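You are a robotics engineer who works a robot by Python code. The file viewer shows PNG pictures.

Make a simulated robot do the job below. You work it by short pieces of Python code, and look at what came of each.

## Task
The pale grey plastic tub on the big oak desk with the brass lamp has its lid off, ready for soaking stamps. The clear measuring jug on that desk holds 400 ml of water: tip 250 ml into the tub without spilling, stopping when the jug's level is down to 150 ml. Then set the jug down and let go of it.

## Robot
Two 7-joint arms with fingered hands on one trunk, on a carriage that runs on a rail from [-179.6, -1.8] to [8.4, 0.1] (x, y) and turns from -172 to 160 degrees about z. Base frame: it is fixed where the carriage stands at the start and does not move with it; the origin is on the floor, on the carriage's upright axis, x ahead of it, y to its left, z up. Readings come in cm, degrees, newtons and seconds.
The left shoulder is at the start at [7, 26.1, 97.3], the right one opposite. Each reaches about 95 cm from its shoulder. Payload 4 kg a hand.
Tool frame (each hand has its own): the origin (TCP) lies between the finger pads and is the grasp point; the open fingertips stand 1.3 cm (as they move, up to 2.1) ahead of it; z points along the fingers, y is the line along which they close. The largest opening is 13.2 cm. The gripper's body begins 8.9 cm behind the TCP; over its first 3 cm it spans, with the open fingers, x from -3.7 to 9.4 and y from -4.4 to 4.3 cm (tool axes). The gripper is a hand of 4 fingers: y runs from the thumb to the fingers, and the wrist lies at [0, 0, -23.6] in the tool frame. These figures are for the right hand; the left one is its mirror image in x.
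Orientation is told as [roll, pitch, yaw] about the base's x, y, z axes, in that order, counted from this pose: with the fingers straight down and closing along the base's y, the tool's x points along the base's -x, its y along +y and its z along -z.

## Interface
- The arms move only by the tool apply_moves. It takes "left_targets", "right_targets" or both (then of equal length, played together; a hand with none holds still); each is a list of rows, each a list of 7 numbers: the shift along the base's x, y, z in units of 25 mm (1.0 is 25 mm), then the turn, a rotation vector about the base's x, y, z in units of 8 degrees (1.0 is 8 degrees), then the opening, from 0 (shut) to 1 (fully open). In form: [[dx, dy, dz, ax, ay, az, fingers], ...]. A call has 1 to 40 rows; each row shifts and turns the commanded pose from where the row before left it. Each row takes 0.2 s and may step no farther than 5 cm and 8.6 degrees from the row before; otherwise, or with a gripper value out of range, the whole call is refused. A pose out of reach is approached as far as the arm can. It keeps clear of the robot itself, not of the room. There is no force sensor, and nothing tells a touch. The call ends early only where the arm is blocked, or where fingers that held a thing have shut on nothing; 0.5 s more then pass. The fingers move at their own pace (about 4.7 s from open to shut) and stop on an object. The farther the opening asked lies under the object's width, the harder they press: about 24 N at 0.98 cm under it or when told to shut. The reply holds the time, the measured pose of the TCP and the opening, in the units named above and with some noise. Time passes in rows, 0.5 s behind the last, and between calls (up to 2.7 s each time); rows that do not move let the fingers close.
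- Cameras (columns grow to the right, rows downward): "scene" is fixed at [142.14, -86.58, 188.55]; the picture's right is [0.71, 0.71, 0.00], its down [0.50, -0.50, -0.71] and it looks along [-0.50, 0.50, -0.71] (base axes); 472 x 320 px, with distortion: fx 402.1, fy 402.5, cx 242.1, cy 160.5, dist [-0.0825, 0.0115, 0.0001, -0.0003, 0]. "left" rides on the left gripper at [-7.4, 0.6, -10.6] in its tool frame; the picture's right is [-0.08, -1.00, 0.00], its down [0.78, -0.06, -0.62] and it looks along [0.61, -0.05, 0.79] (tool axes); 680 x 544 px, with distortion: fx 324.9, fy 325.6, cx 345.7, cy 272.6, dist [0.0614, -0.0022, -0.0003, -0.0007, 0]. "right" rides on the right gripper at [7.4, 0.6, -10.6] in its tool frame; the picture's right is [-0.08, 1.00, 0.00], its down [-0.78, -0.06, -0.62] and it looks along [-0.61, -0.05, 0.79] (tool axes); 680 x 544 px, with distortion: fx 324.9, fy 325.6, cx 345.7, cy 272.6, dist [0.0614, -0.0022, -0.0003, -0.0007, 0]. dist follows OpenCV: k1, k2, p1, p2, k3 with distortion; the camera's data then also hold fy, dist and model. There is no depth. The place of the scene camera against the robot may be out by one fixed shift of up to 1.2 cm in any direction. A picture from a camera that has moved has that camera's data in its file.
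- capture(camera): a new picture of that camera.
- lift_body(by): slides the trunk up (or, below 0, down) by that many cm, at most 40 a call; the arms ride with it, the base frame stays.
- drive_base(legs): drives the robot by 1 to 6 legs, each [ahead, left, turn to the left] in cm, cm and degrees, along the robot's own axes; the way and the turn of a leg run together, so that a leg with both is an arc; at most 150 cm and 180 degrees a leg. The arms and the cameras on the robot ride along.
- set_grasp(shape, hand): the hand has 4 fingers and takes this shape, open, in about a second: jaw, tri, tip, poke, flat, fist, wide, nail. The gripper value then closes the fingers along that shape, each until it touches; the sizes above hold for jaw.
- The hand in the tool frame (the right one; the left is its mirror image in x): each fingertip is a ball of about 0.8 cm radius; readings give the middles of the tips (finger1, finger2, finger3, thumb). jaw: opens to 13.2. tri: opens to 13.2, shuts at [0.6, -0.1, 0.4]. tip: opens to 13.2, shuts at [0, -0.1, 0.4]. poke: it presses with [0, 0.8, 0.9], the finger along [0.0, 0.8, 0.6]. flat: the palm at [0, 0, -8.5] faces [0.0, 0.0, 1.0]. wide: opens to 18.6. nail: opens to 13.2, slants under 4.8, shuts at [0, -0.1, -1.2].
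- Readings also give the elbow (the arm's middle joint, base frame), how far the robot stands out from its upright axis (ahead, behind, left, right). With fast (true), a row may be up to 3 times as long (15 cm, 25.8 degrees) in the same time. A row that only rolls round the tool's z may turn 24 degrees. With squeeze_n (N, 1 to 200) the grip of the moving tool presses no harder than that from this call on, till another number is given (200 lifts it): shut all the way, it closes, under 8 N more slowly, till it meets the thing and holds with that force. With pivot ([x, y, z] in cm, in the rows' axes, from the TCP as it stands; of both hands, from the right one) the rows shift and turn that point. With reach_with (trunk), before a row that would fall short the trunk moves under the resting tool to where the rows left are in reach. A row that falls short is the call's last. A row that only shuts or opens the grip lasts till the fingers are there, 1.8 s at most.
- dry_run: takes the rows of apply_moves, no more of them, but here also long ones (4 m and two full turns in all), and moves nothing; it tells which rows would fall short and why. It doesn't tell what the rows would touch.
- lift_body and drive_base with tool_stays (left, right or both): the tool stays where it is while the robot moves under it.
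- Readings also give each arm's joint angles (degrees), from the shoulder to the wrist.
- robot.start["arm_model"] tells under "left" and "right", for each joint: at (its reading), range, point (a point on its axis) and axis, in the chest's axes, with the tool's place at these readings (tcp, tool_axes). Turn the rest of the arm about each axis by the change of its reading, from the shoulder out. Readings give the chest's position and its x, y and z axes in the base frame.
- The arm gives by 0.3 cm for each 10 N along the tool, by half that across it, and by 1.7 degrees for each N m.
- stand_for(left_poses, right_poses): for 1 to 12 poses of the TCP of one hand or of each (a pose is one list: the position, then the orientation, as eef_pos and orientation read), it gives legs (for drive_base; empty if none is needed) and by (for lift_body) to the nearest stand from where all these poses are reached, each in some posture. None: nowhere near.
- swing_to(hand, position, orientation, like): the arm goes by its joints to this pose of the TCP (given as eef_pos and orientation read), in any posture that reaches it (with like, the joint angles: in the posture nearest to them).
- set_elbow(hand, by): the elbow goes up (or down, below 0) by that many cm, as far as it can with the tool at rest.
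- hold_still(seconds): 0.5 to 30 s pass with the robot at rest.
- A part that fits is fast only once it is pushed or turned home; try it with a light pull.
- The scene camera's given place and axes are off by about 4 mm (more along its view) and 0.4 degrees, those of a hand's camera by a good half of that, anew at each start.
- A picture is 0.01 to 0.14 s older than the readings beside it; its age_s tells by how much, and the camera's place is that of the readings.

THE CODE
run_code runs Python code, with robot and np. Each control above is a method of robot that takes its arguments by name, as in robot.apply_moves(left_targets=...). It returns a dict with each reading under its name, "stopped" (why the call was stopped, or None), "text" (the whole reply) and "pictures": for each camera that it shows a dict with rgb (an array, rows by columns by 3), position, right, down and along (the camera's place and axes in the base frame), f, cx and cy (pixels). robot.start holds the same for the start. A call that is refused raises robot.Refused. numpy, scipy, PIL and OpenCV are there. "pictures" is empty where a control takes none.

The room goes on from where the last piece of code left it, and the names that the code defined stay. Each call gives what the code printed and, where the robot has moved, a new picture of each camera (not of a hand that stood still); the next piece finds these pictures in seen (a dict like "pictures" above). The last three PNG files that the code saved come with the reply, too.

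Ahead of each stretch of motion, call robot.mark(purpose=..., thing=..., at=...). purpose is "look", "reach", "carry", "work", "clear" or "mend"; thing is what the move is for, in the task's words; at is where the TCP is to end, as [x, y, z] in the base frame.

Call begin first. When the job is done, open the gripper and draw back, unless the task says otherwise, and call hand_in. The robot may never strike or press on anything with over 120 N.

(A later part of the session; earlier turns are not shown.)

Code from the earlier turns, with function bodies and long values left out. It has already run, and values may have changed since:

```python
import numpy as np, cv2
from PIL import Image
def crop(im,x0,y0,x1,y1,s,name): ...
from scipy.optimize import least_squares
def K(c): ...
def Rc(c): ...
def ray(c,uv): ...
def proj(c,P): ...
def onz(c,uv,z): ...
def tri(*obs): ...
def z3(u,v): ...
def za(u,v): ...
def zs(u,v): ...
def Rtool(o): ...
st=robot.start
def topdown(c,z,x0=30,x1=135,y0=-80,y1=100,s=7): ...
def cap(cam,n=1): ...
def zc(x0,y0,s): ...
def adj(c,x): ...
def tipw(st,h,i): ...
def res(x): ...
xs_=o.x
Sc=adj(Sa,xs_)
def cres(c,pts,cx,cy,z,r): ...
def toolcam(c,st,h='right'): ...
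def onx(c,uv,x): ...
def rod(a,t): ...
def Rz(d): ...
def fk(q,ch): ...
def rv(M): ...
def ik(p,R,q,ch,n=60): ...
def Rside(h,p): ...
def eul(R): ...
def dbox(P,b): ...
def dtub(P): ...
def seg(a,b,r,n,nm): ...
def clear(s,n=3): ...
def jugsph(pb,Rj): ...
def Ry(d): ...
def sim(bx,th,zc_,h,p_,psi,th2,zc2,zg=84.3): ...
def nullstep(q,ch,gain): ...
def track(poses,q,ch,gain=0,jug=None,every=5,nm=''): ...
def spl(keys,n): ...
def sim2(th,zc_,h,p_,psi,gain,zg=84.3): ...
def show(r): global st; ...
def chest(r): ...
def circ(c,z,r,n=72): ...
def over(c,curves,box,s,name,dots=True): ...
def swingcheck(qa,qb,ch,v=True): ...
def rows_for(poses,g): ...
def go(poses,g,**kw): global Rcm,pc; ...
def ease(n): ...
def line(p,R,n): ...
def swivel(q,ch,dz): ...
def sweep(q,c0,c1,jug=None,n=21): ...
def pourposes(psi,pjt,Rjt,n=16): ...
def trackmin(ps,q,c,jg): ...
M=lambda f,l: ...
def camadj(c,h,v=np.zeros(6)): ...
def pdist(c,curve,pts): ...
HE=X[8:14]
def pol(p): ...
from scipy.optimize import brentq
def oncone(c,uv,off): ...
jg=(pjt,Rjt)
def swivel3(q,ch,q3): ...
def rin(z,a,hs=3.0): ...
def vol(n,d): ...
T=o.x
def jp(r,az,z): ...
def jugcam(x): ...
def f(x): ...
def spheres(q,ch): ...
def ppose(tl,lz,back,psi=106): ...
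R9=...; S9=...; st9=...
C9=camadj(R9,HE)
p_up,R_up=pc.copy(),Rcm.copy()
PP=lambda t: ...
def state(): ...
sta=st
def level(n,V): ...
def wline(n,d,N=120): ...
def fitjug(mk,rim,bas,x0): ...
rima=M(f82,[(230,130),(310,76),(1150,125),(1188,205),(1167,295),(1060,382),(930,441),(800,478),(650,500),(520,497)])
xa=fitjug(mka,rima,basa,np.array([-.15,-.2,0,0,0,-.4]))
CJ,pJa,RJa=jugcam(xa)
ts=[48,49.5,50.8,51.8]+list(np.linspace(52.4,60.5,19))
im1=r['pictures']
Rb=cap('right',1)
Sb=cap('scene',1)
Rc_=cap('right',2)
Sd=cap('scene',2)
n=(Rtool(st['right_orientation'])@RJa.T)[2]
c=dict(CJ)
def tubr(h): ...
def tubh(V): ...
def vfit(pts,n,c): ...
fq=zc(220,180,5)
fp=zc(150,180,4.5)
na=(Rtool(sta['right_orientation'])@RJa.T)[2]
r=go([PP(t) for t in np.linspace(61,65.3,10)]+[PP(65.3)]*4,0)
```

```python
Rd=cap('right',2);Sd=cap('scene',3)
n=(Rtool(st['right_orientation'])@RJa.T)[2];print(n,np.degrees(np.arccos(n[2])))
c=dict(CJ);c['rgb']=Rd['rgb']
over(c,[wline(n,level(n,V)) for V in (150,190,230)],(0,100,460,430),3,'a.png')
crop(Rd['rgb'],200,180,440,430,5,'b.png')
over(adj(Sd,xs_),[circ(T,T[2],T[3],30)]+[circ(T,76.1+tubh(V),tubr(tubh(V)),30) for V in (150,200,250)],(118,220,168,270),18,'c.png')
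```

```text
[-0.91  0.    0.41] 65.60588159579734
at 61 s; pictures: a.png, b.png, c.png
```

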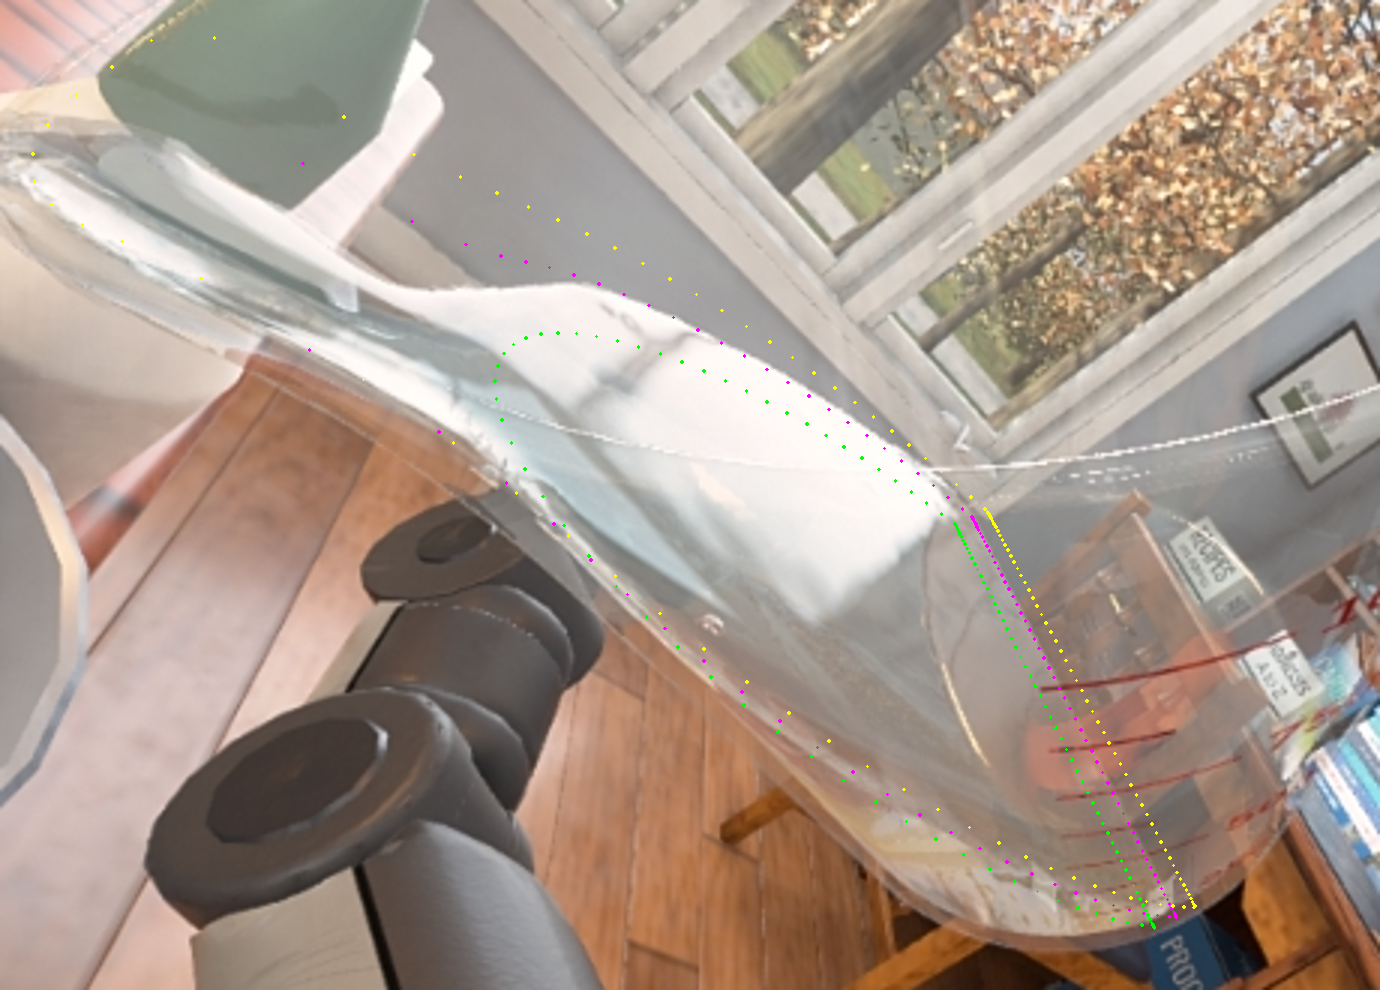

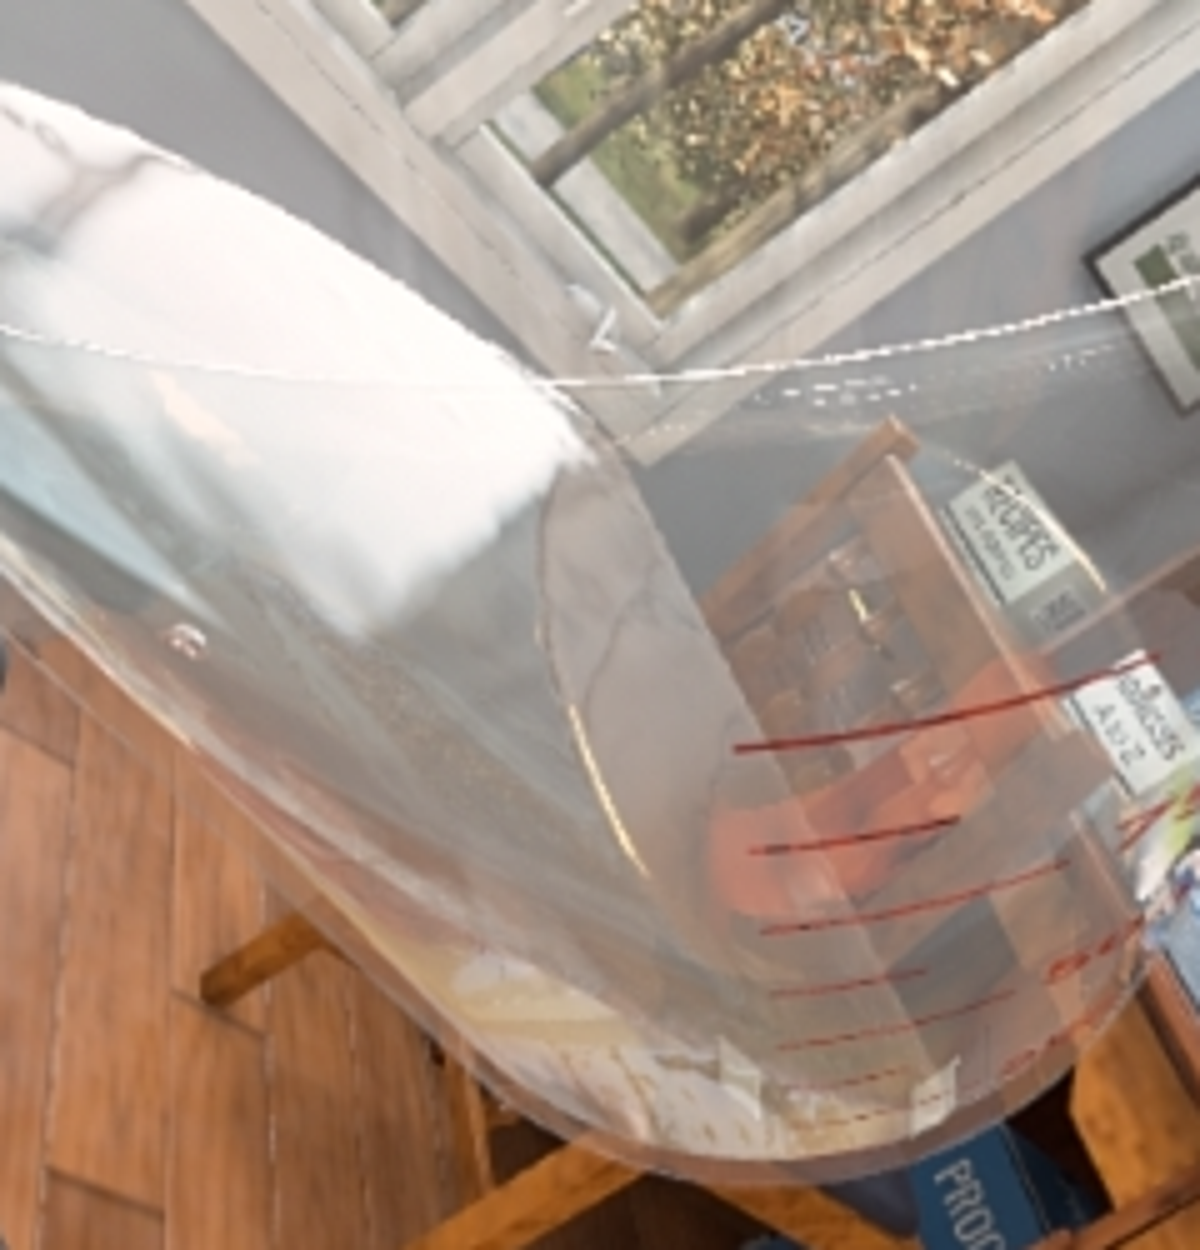

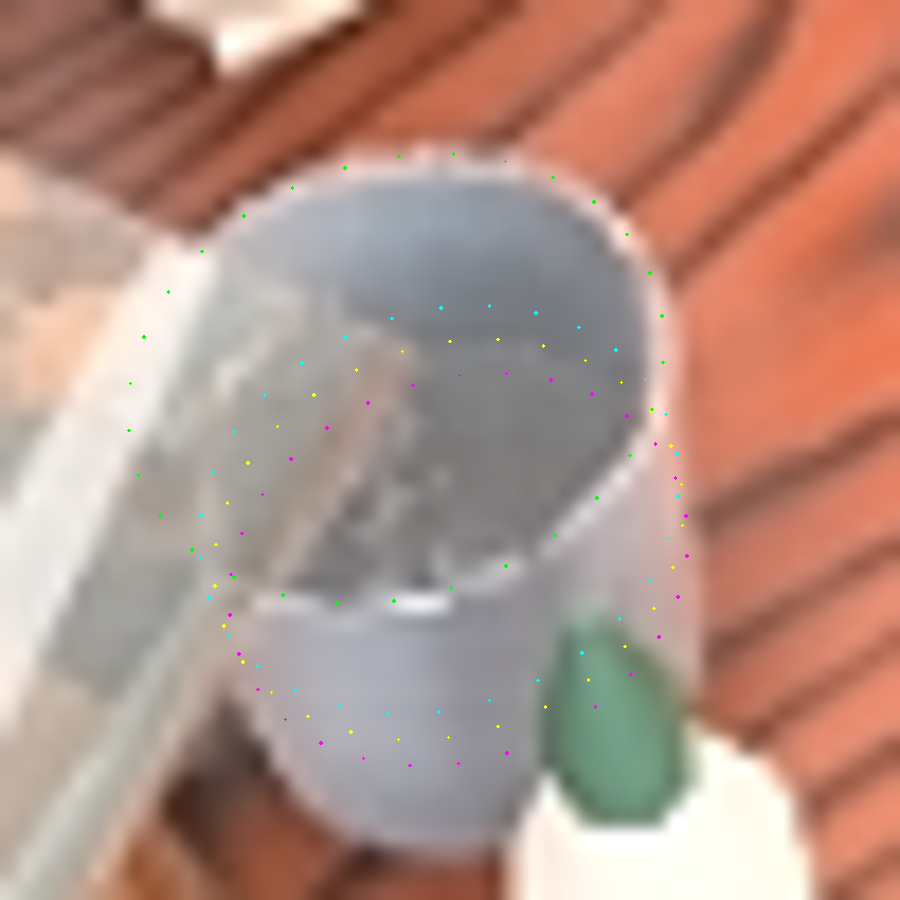

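```python
MK=np.array([jp(5.83,225.3,87.96),jp(5.83,243.1,87.97),jp(5.74,225.3,86.63),jp(5.74,235.5,86.65),jp(5.65,225.2,85.3),jp(5.65,243.3,85.3),jp(5.55,225.3,83.91),jp(5.55,235.6,83.91),jp(5.45,225.3,82.46),jp(5.45,243.4,82.46)])
fr=zc(200,180,5);f33=zc(0,100,3)
mkd=M(fr,[(735,749),(1162,655),(750,853),(960,820),(761,932),(1070,864),(770,996),(928,971),(778,1048),(1015,992)])
basd=M(fr,[(480,1060),(580,1120),(680,1153),(780,1161),(880,1148),(980,1110)])
rimd=rima+[2,1]
xd=fitjug(mkd,rimd,basd,xa);CJd,pJd,RJd=jugcam(xd)
nd=(Rtool(st['right_orientation'])@RJd.T)[2];print(np.degrees(np.arccos(nd[2])))
chord=M(fr,[(655,520),(700,612),(752,730),(800,810),(852,915),(925,1055)]);far=M(fr,[(60,100),(170,150),(290,212),(400,282),(500,352),(580,410)])
print('chord',vfit(chord,nd,CJd),'far',vfit(far,nd,CJd),'both',vfit(np.r_[chord,far],nd,CJd))
def vfit2(pts,n,c):
    N=lambda x:Ry(-x[1])@n
    o=least_squares(lambda x:pdist(c,wline(N(x),x[0]),pts),[level(n,200),.1],diff_step=1e-2);return round(vol(N(o.x),o.x[0])),o.x[1].round(2),np.std(o.fun).round(2)
print('free tilt',vfit2(np.r_[chord,far],nd,CJd))
print('61 free',vfit2(np.r_[M(fq,[(655,470),(712,575),(765,680),(803,755),(885,915)]),M(fq,[(40,35),(160,92),(300,172),(430,262),(520,335)])],Ry(4.53)@n,CJ))
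print('47 free',vfit2(M(fp,[(400,65),(560,95),(700,143),(820,203),(940,275),(1080,383),(1180,492),(1260,610),(1295,720)]),na,CJ))
d=level(nd,190);print('area',(vol(nd,d+.1)-vol(nd,d-.1))/.2)
```

```text
pose [-0.28 -0.19 -0.09  0.36  0.43 -1.01] rms 1.01
65.45758913682225
chord (193, 0.63) far (197, 1.18) both (195, 1.05)
free tilt (195, np.float64(-0.08), np.float64(1.04))
61 free (298, np.float64(0.57), np.float64(1.52))
47 free (401, np.float64(0.09), np.float64(0.79))
area 110.94445697639557
at 61 s; pictures: none, as the robot has not moved
```

```python
r=go([PP(t) for t in np.linspace(65.8,67.7,5)]+[PP(67.7)]*4,0);o_,Rj=state()
```

```text
stopped None
time_s 65.1
right_eef_pos [74.43, -68.64, 93.32]
right_orientation [105.6, 27.0, -89.4]
right_gripper_width 10.6
right_fingertips [[2.26, 6.32, 0.47], [0.0, 6.03, 0.49], [-2.23, 5.85, 0.57], [0.01, -6.48, 0.28]]
right_joint angles [30.7, 17.8, 31.6, 67.3, 94.5, -37.1, -60.2]
right_elbow [26.18, -42.31, 89.85]
robot x, y, heading [4.83, -0.05, -8.3]
chest position [5.29, 0.09, 118.68]
cmd [ 74.33 -68.59  93.44] [105.77  26.88 -89.  ]
tilt 67.55 up [-0.92  0.    0.38] lip [ 72.67 -60.42  89.39] [(1.3, 'thumb', 'tub'), (3.1, 'thumbtip', 'glue'), (3.3, 'wrist', 'wood'), (4.6, 'thumbtip', 'nozzle'), (5.1, 'wrist', 'deer')]
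at 65 s; pictures: scene
```

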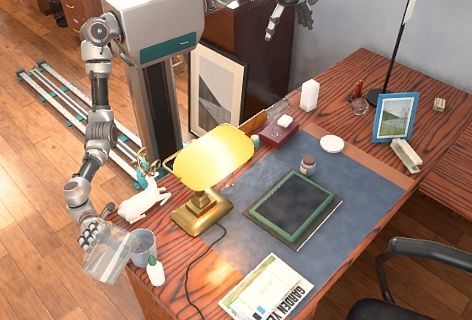

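```python
Re=cap('right',2);Se=cap('scene',3)
ne=(Rtool(st['right_orientation'])@RJd.T)[2];print(np.degrees(np.arccos(ne[2])))
c=dict(CJd);c['rgb']=Re['rgb']
over(c,[wline(ne,level(ne,V)) for V in (130,150,170)]+[MK],(150,170,440,430),4.5,'a.png')
crop(Re['rgb'],200,180,440,430,5,'b.png')
over(adj(Se,xs_),[circ(T,T[2],T[3],30)]+[circ(T,76.1+tubh(V),tubr(tubh(V)),30) for V in (200,250,300)],(118,220,168,270),18,'c.png')
```

```text
67.83726038429737
at 68 s; pictures: a.png, b.png, c.png
```

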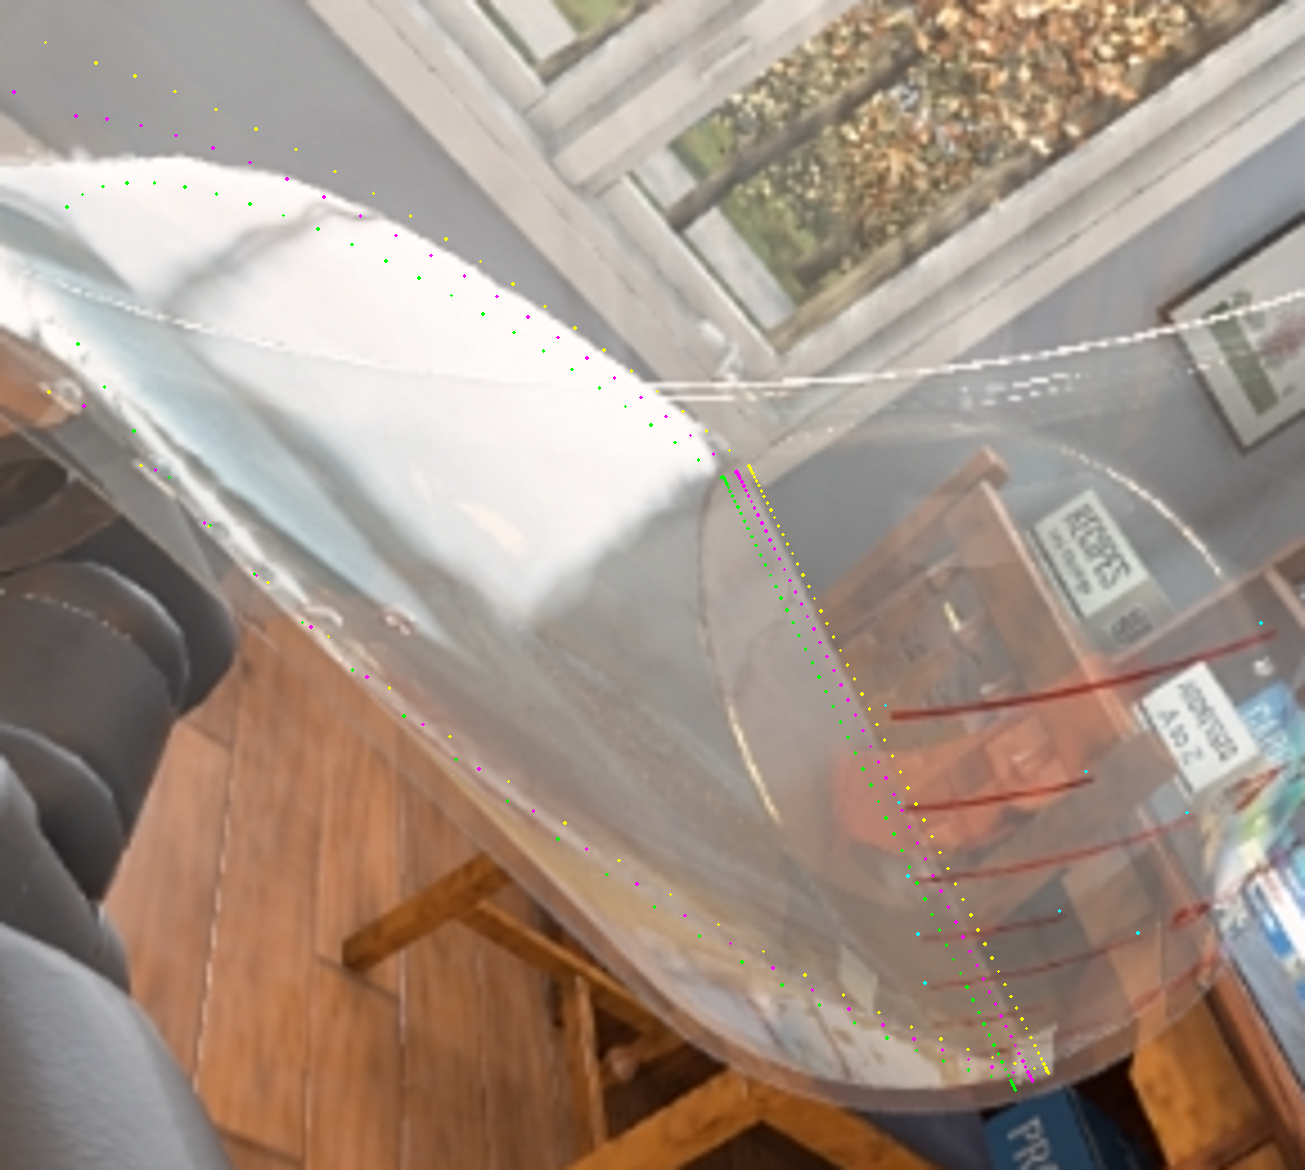

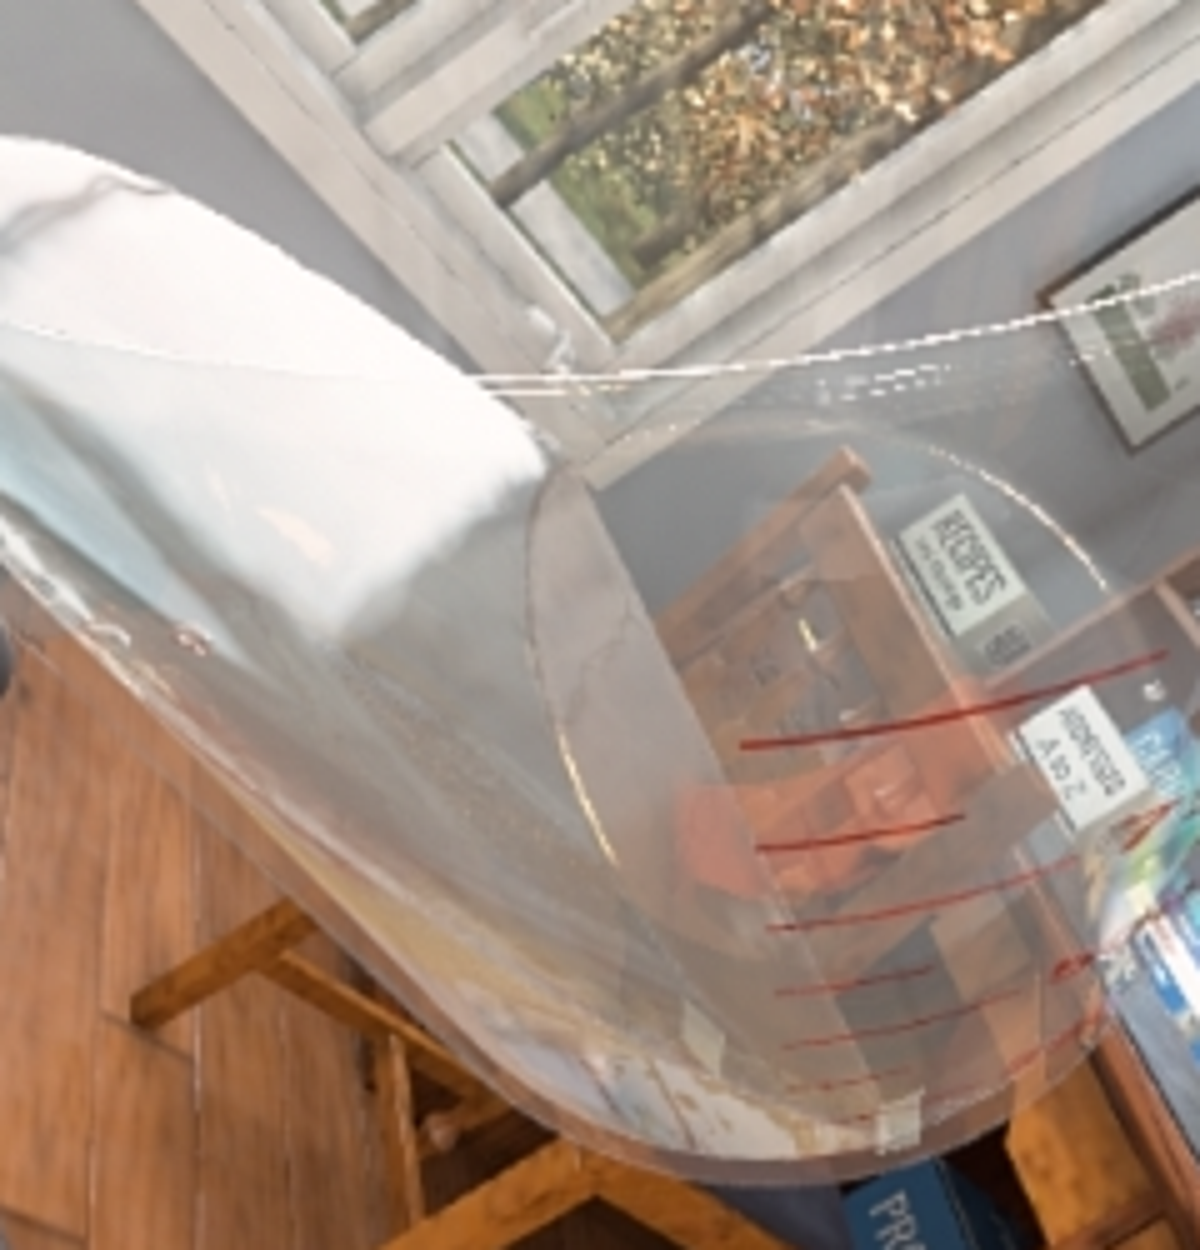

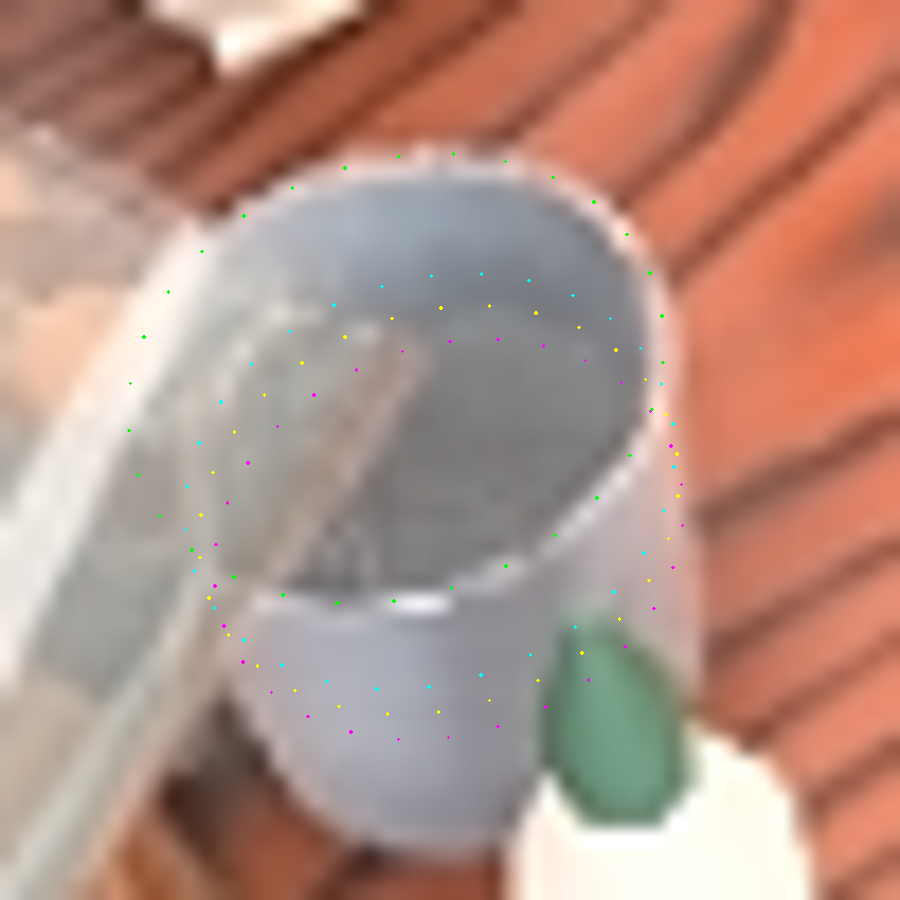

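```python
robot.mark(purpose='work',thing='tip the jug back upright at 150 ml',at=p_up.tolist())
ts=67.7*(1-ease(20))
ps=[PP(t) for t in ts[:-1]]+[(p_up,R_up)]
print(trackmin(ps,np.array(st['right_joint angles']),chest(st),jg))
r=go(ps,0);state()
```

```text
(array([ 47.87,  20.59,  26.94,  73.51,  35.64, -63.32,  52.78]), np.float64(0.0), [(1.1, 'thumb', 'tub'), (2.7, 'jug', 'nozzle'), (3.0, 'thumbtip', 'glue'), (3.5, 'wrist', 'wood'), (5.3, 'wrist', 'deer'), (6.3, 'fore0', 'antler'), (6.8, 'wrist', 'desk'), (10.5, 'fore0', 'dneck')])
stopped None
time_s 72.7
right_eef_pos [75.04, -72.52, 103.1]
right_orientation [-0.1, 73.8, 174.4]
right_gripper_width 10.66
right_fingertips [[2.26, 6.32, 0.47], [0.0, 6.03, 0.49], [-2.23, 5.85, 0.57], [-0.01, -6.42, 0.39]]
right_joint angles [47.8, 19.8, 27.6, 74.2, 35.0, -63.7, 52.6]
right_elbow [33.54, -44.56, 97.56]
robot x, y, heading [4.82, -0.05, -8.3]
chest position [5.28, 0.09, 118.68]
cmd [ 75.1  -72.74 103.2 ] [  0.2  73.8 174.9]
tilt 1.08 up [0.01 0.01 1.  ] lip [ 73.81 -65.85 109.44] [(6.2, 'fore0', 'antler'), (11.4, 'fore0', 'dneck'), (12.5, 'thumbtip', 'nozzle'), (14.1, 'fore0', 'deer'), (16.5, 'thumbtip', 'glue')]
at 73 s; pictures: scene, right
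```

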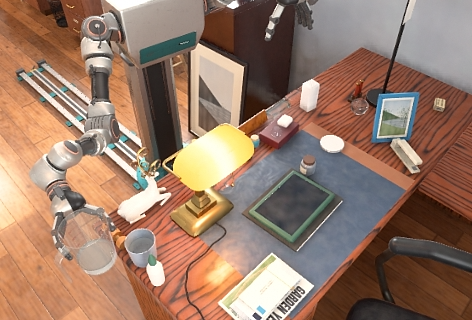

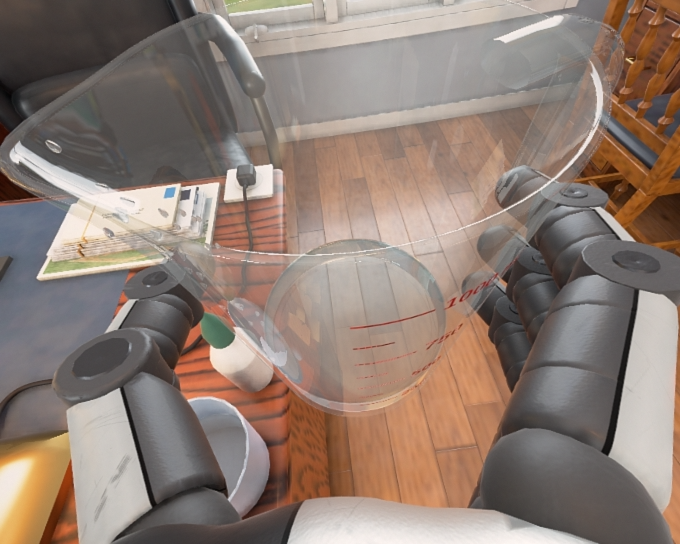

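```python
Rf=cap('right',4);Sf=cap('scene',4)
nf=(Rtool(st['right_orientation'])@RJd.T)[2];print(nf)
c=dict(CJd);c['rgb']=Rf['rgb']
over(c,[wline(nf,level(nf,V)+.13,60) for V in (100,150,200)]+[MK],(250,215,460,430),5.5,'a.png')
crop(Rf['rgb'],250,215,460,430,5.5,'b.png')
Image.fromarray(np.hstack([S9['rgb'][200:295,55:175],Sf['rgb'][200:295,55:175]])).resize((1560,618),Image.BICUBIC).save('c.png')
```

```text
[ 0.01 -0.    1.  ]
at 73 s; pictures: a.png, b.png, c.png
```

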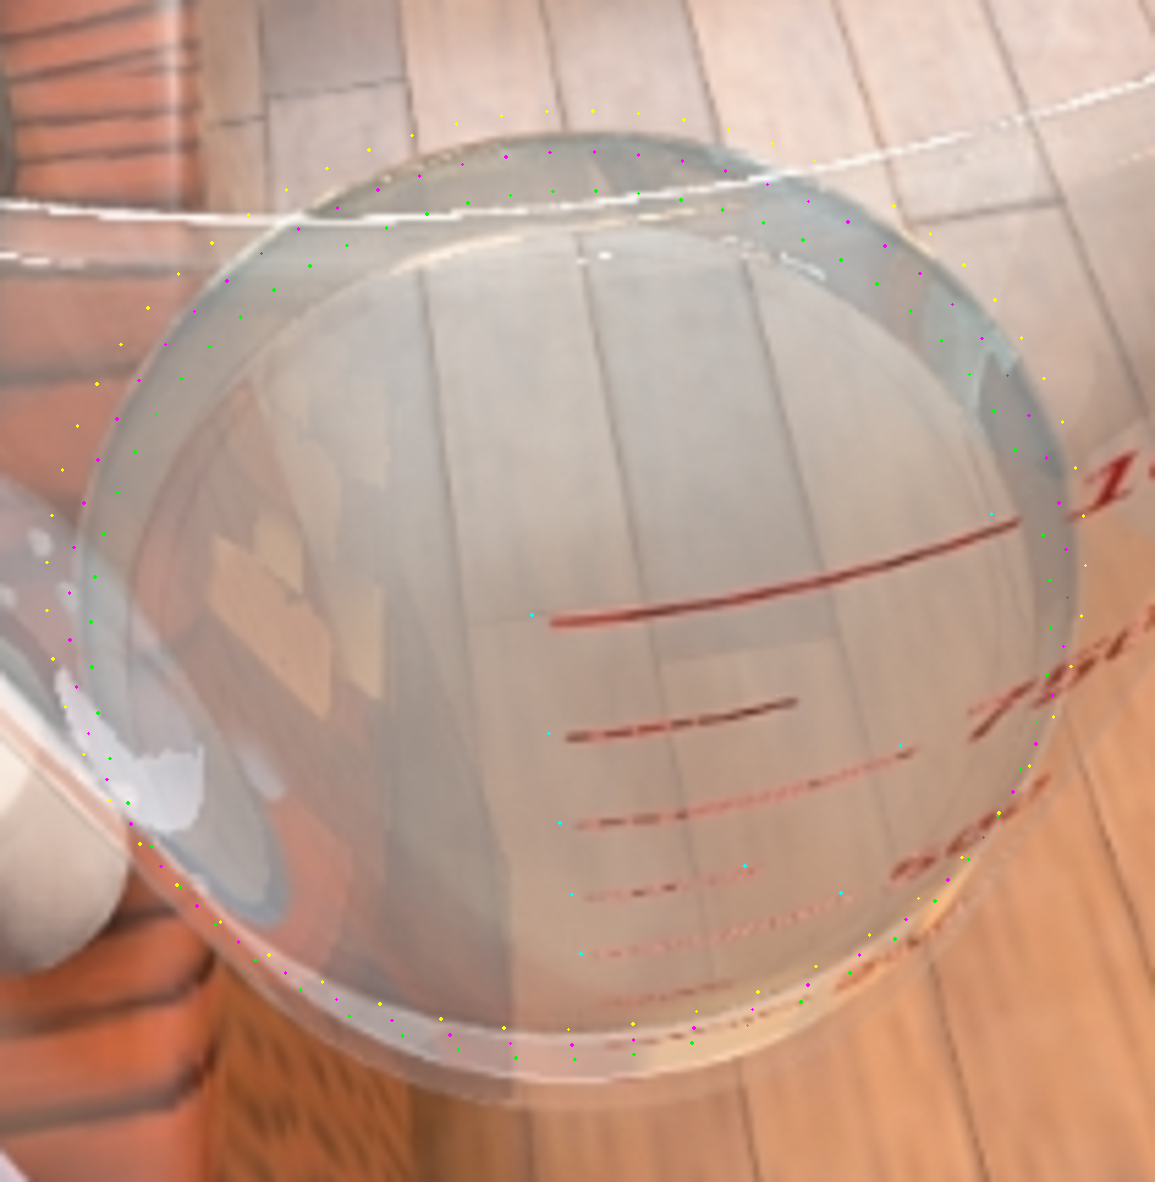

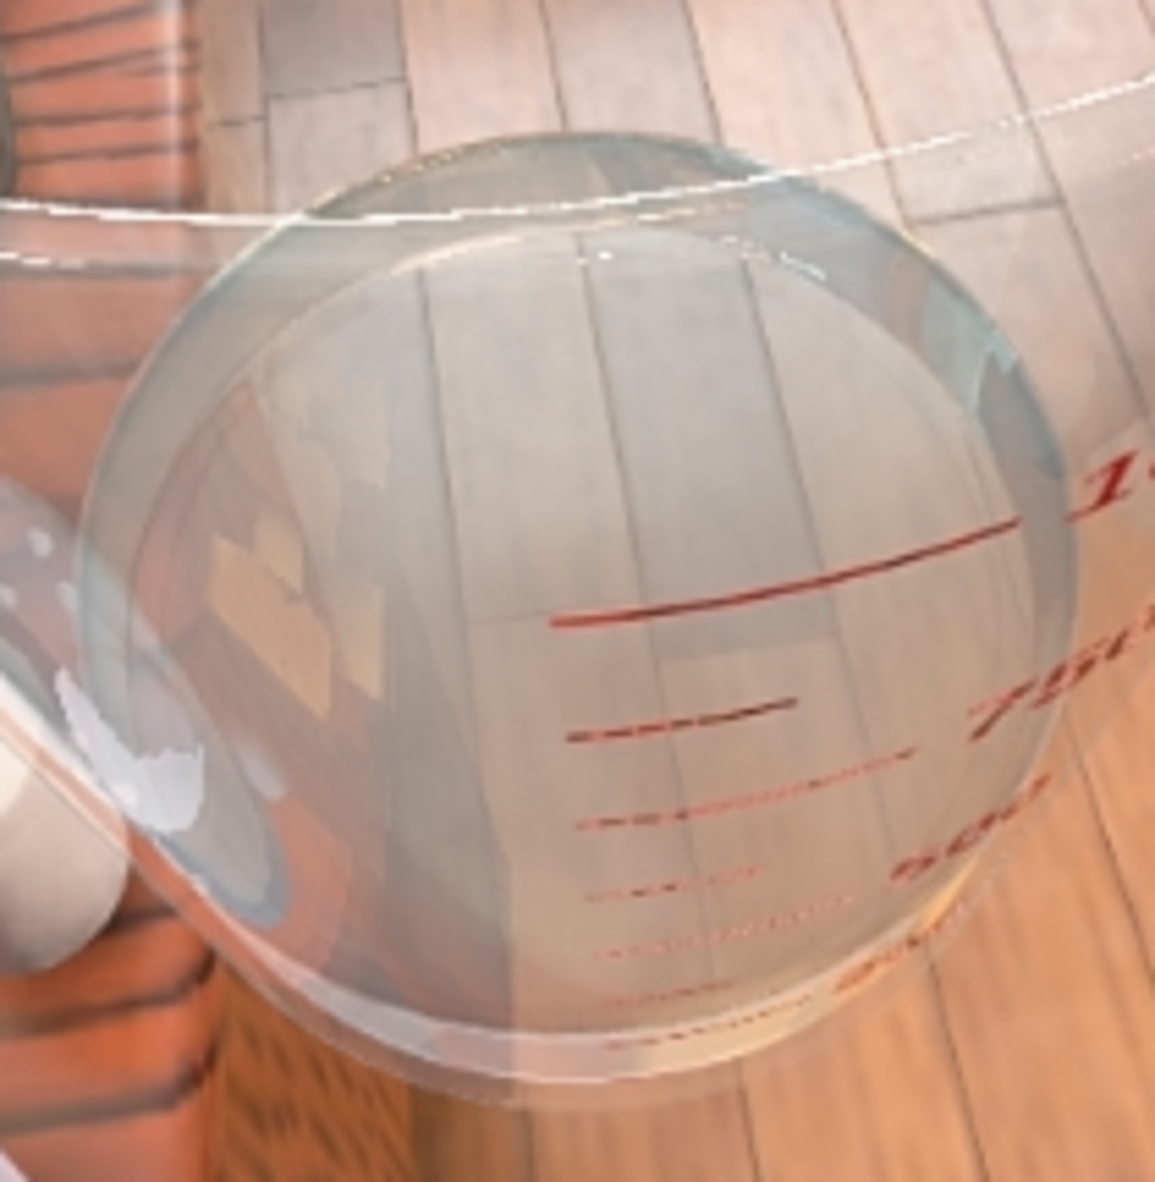

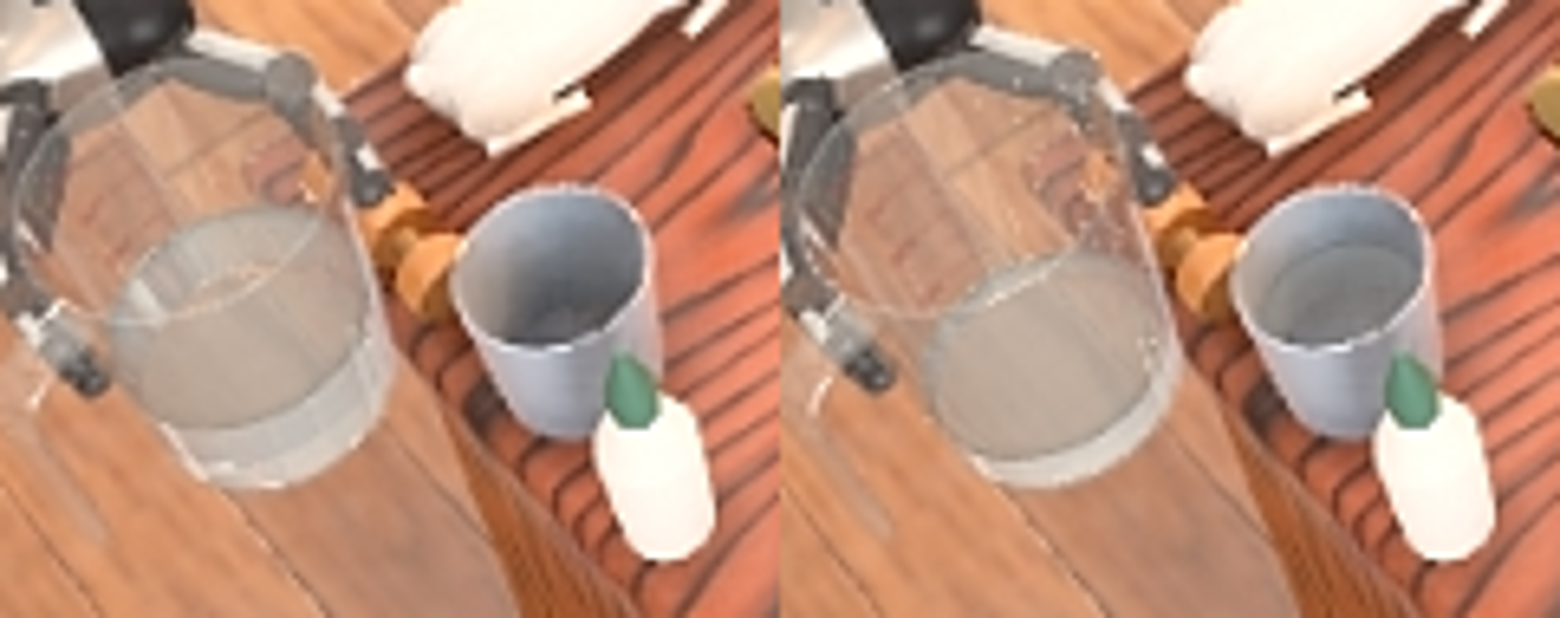

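```python
crop(R9['rgb'],230,195,480,430,5,'a.png')
crop(Rf['rgb'],230,195,480,430,5,'b.png')
Image.fromarray(np.hstack([S9['rgb'][225:282,66:122],Sf['rgb'][225:282,66:122]])).resize((112*14,57*14),Image.BICUBIC).save('c.png')
```

```text
at 73 s; pictures: a.png, b.png, c.png
```

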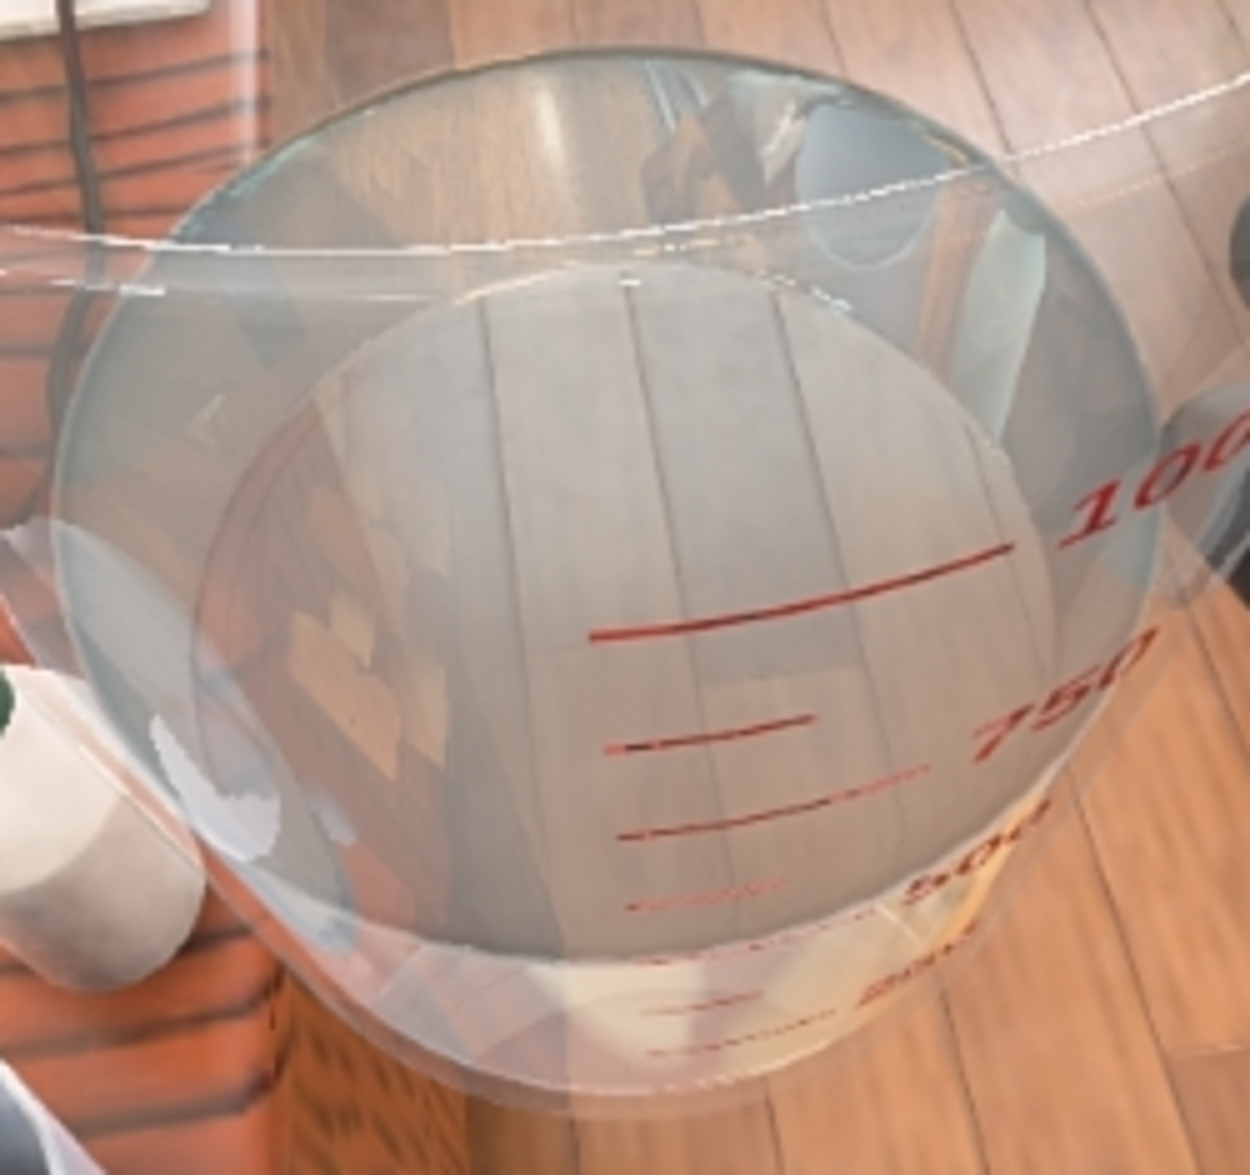

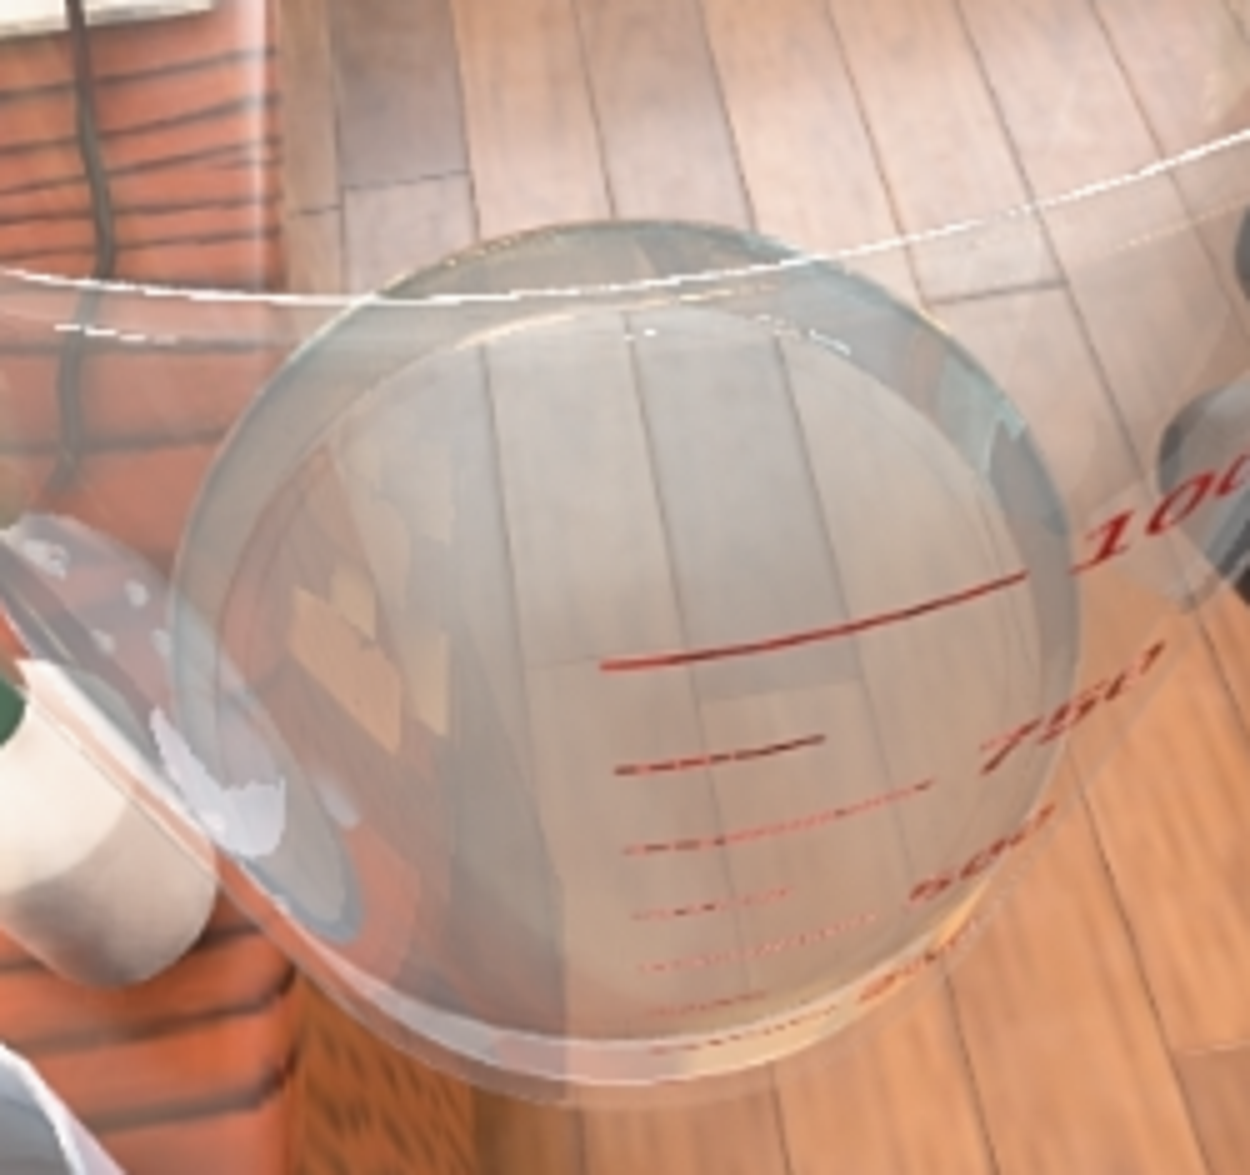

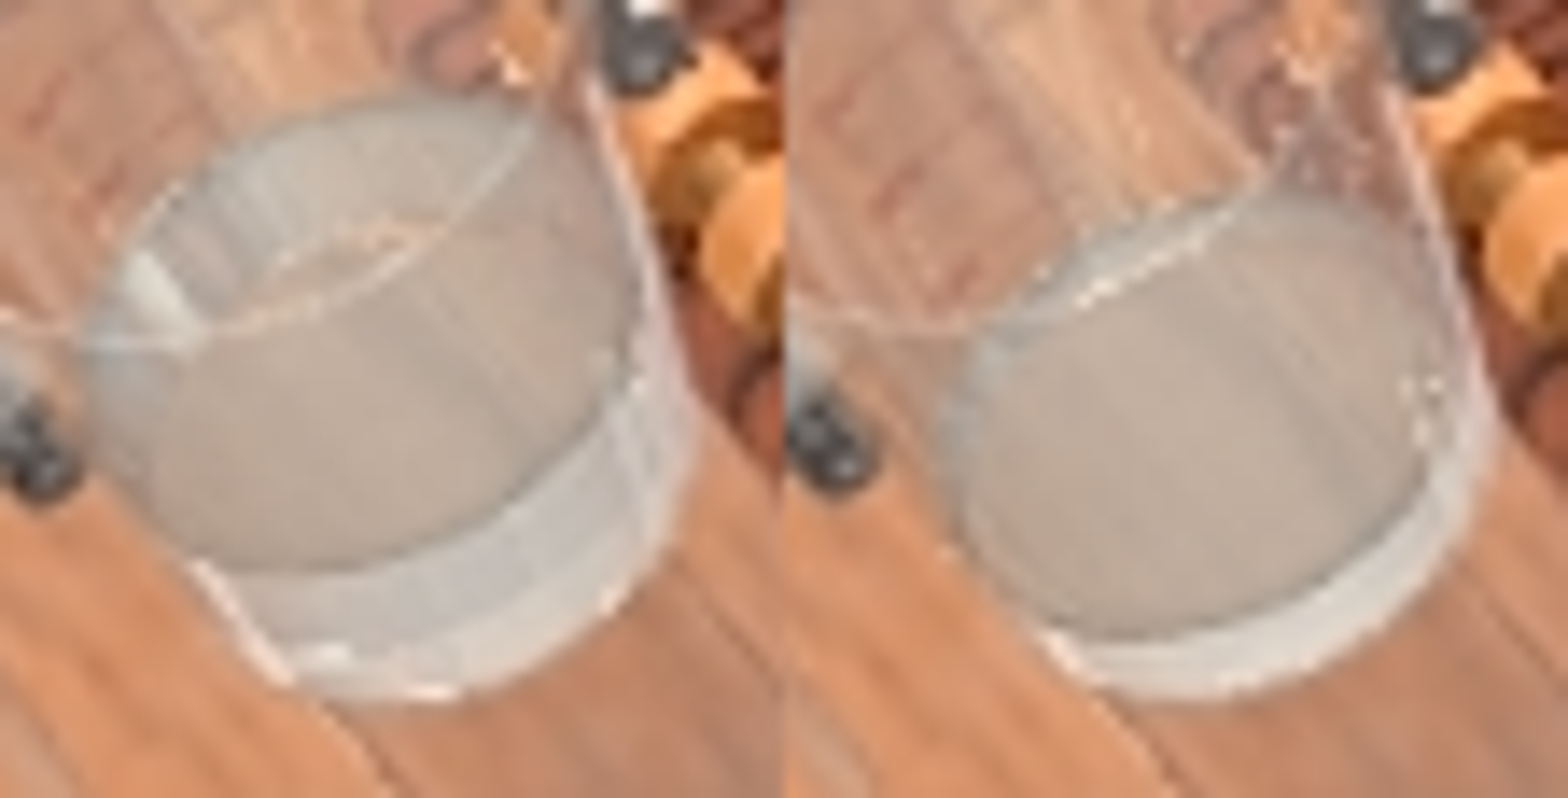

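```python
fs=zc(230,195,5)
D9=dict(mk=M(fs,[(590,638),(1015,547),(604,751),(817,717),(617,838),(932,767),(627,908),(790,883),(635,963),(876,912)]),
 w=M(fs,[(54,510),(75,390),(160,255),(270,155),(420,78),(620,44),(800,72),(950,140),(1060,235),(1130,340),(1163,500),(1145,610),(1050,785),(940,866),(800,928),(640,958),(480,950),(330,910),(200,825),(90,680)]),
 b=M(fs,[(370,1015),(470,1066),(560,1087),(640,1092),(740,1080),(830,1048),(910,998)]),st=st9)
DF=dict(mk=M(fs,[(601,667),(1028,574),(615,771),(825,737),(624,851),(937,781),(633,916),(796,891),(638,968),(878,915)]),
 w=M(fs,[(170,650),(185,535),(225,440),(295,358),(380,291),(490,240),(630,219),(750,235),(850,274),(945,338),(1025,420),(1068,520),(1081,620),(1065,740),(1020,835),(950,915),(850,982),(750,1021),(620,1040),(500,1027),(390,987),(290,915)]),
 b=M(fs,[(400,1028),(480,1063),(560,1080),(630,1083),(740,1070),(830,1037),(900,992)]),st=st)
def wl2(n,h,dr):
    a=np.linspace(0,2*np.pi,121);z=np.full_like(a,h)
    for i in range(3):
        r=4.8+.067*z+dr;z=h-(n[0]*r*np.cos(a)+n[1]*r*np.sin(a))/n[2]
    return np.c_[r*np.cos(a),r*np.sin(a),z]
def f(x):
    r=[]
    mk=MK.copy();mk[:,:2]*=1+x[14]/5.6
    for i,Dd in enumerate((D9,DF)):
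        c,p,R=jugcam(x[6*i:6*i+6]);n=(Rtool(Dd['st']['right_orientation'])@R.T)[2]
        r+=list((proj(c,mk)-Dd['mk']).ravel()/.6)+list(pdist(c,wl2(n,x[12+i],x[15]),Dd['w'])/.5)+list(pdist(c,circ([0,0],x[17],4.82+x[16]),Dd['b'])/.5)
    return np.r_[r,x[14:18]/.06,x[:3]/.4,x[3:6]/1.,(x[6:9]-x[:3])/.2,(x[9:12]-x[3:6])/1.5]
o=least_squares(f,np.r_[xa,xd,5.28,2.2,0,0,0,0]);xx=o.x;print(xx[:6],xx[6:12],xx[12:],np.std(o.fun));print('sd',np.sqrt(np.diag(np.linalg.inv(o.jac.T@o.jac))))
Vh=lambda h:np.pi*h*(4.8**2+4.8*(4.8+.067*h)+(4.8+.067*h)**2)/3
print('hand: levels',xx[12:14],Vh(xx[12]),Vh(xx[13]),'left',Vh(5.14-(xx[12]-xx[13])))
ft=zc(66,225,14)
w9=M(ft,[(88,380),(125,255),(220,155),(330,103),(440,92),(540,110),(620,200),(637,290),(605,390),(520,485),(420,548),(300,573),(200,555),(115,475)])
wf=M(ft,[(p[0]-784,p[1]) for p in [(940,440),(975,345),(1060,260),(1160,208),(1290,192),(1380,222),(1445,310),(1455,400),(1420,490),(1340,570),(1240,622),(1140,640),(1040,618),(965,540)]])
hs=[]
for w,Dd,x in ((w9,D9,xx[:6]),(wf,DF,xx[6:12])):
    c,p,R=jugcam(x);Rj=Rtool(Dd['st']['right_orientation'])@R.T;o0=np.array(Dd['st']['right_eef_pos'])-Rj@p
    oo=least_squares(lambda y:pdist(Sc,o0+wl2(Rj[2],y[0],y[1])@Rj.T+y[2]*np.array([.2,.98,0]),w),[3,0,0]);print(o0,oo.x,np.std(oo.fun));hs.append(oo.x[0])
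print('scene left',Vh(5.14-(hs[0]-hs[1])))
over(adj(Sf,xs_),[circ(T,T[2],T[3],30)]+[circ(T,76.1+tubh(V),tubr(tubh(V)),30) for V in (200,250,300)],(118,220,168,270),18,'c.png')
over(camadj(Rf,HE),[circ(T,T[2],T[3],60)]+[circ(T,76.1+tubh(V),tubr(tubh(V)),60) for V in (200,250,300)],(170,380,290,530),7,'a.png')
over(C9,[circ(T,T[2],T[3],60),circ(T,76.1,3.78,60)],(170,380,290,530),7,'b.png')
```

```text
[-0.21 -0.15 -0.1  -0.38  0.39 -1.08] [-0.17 -0.2  -0.15  0.56  0.32 -0.75] [ 5.17  2.28  0.06 -0.    0.04  0.06] 1.0692124833178218
sd [0.02 0.05 0.07 0.17 0.14 0.13 0.03 0.05 0.08 0.17 0.15 0.18 0.04 0.05 0.04 0.03 0.03 0.06]
hand: levels [5.17 2.28] 402.18755296966805 170.15539678111622 left 167.55193414439483
[ 75.76 -72.64  95.37] [ 5.69 -0.11 -0.14] 0.32946471274000805
[ 75.79 -72.44  95.31] [ 2.53 -0.15 -0.14] 0.19132987802079274
scene left 147.1833224054346
at 73 s; pictures: c.png, a.png, b.png
```

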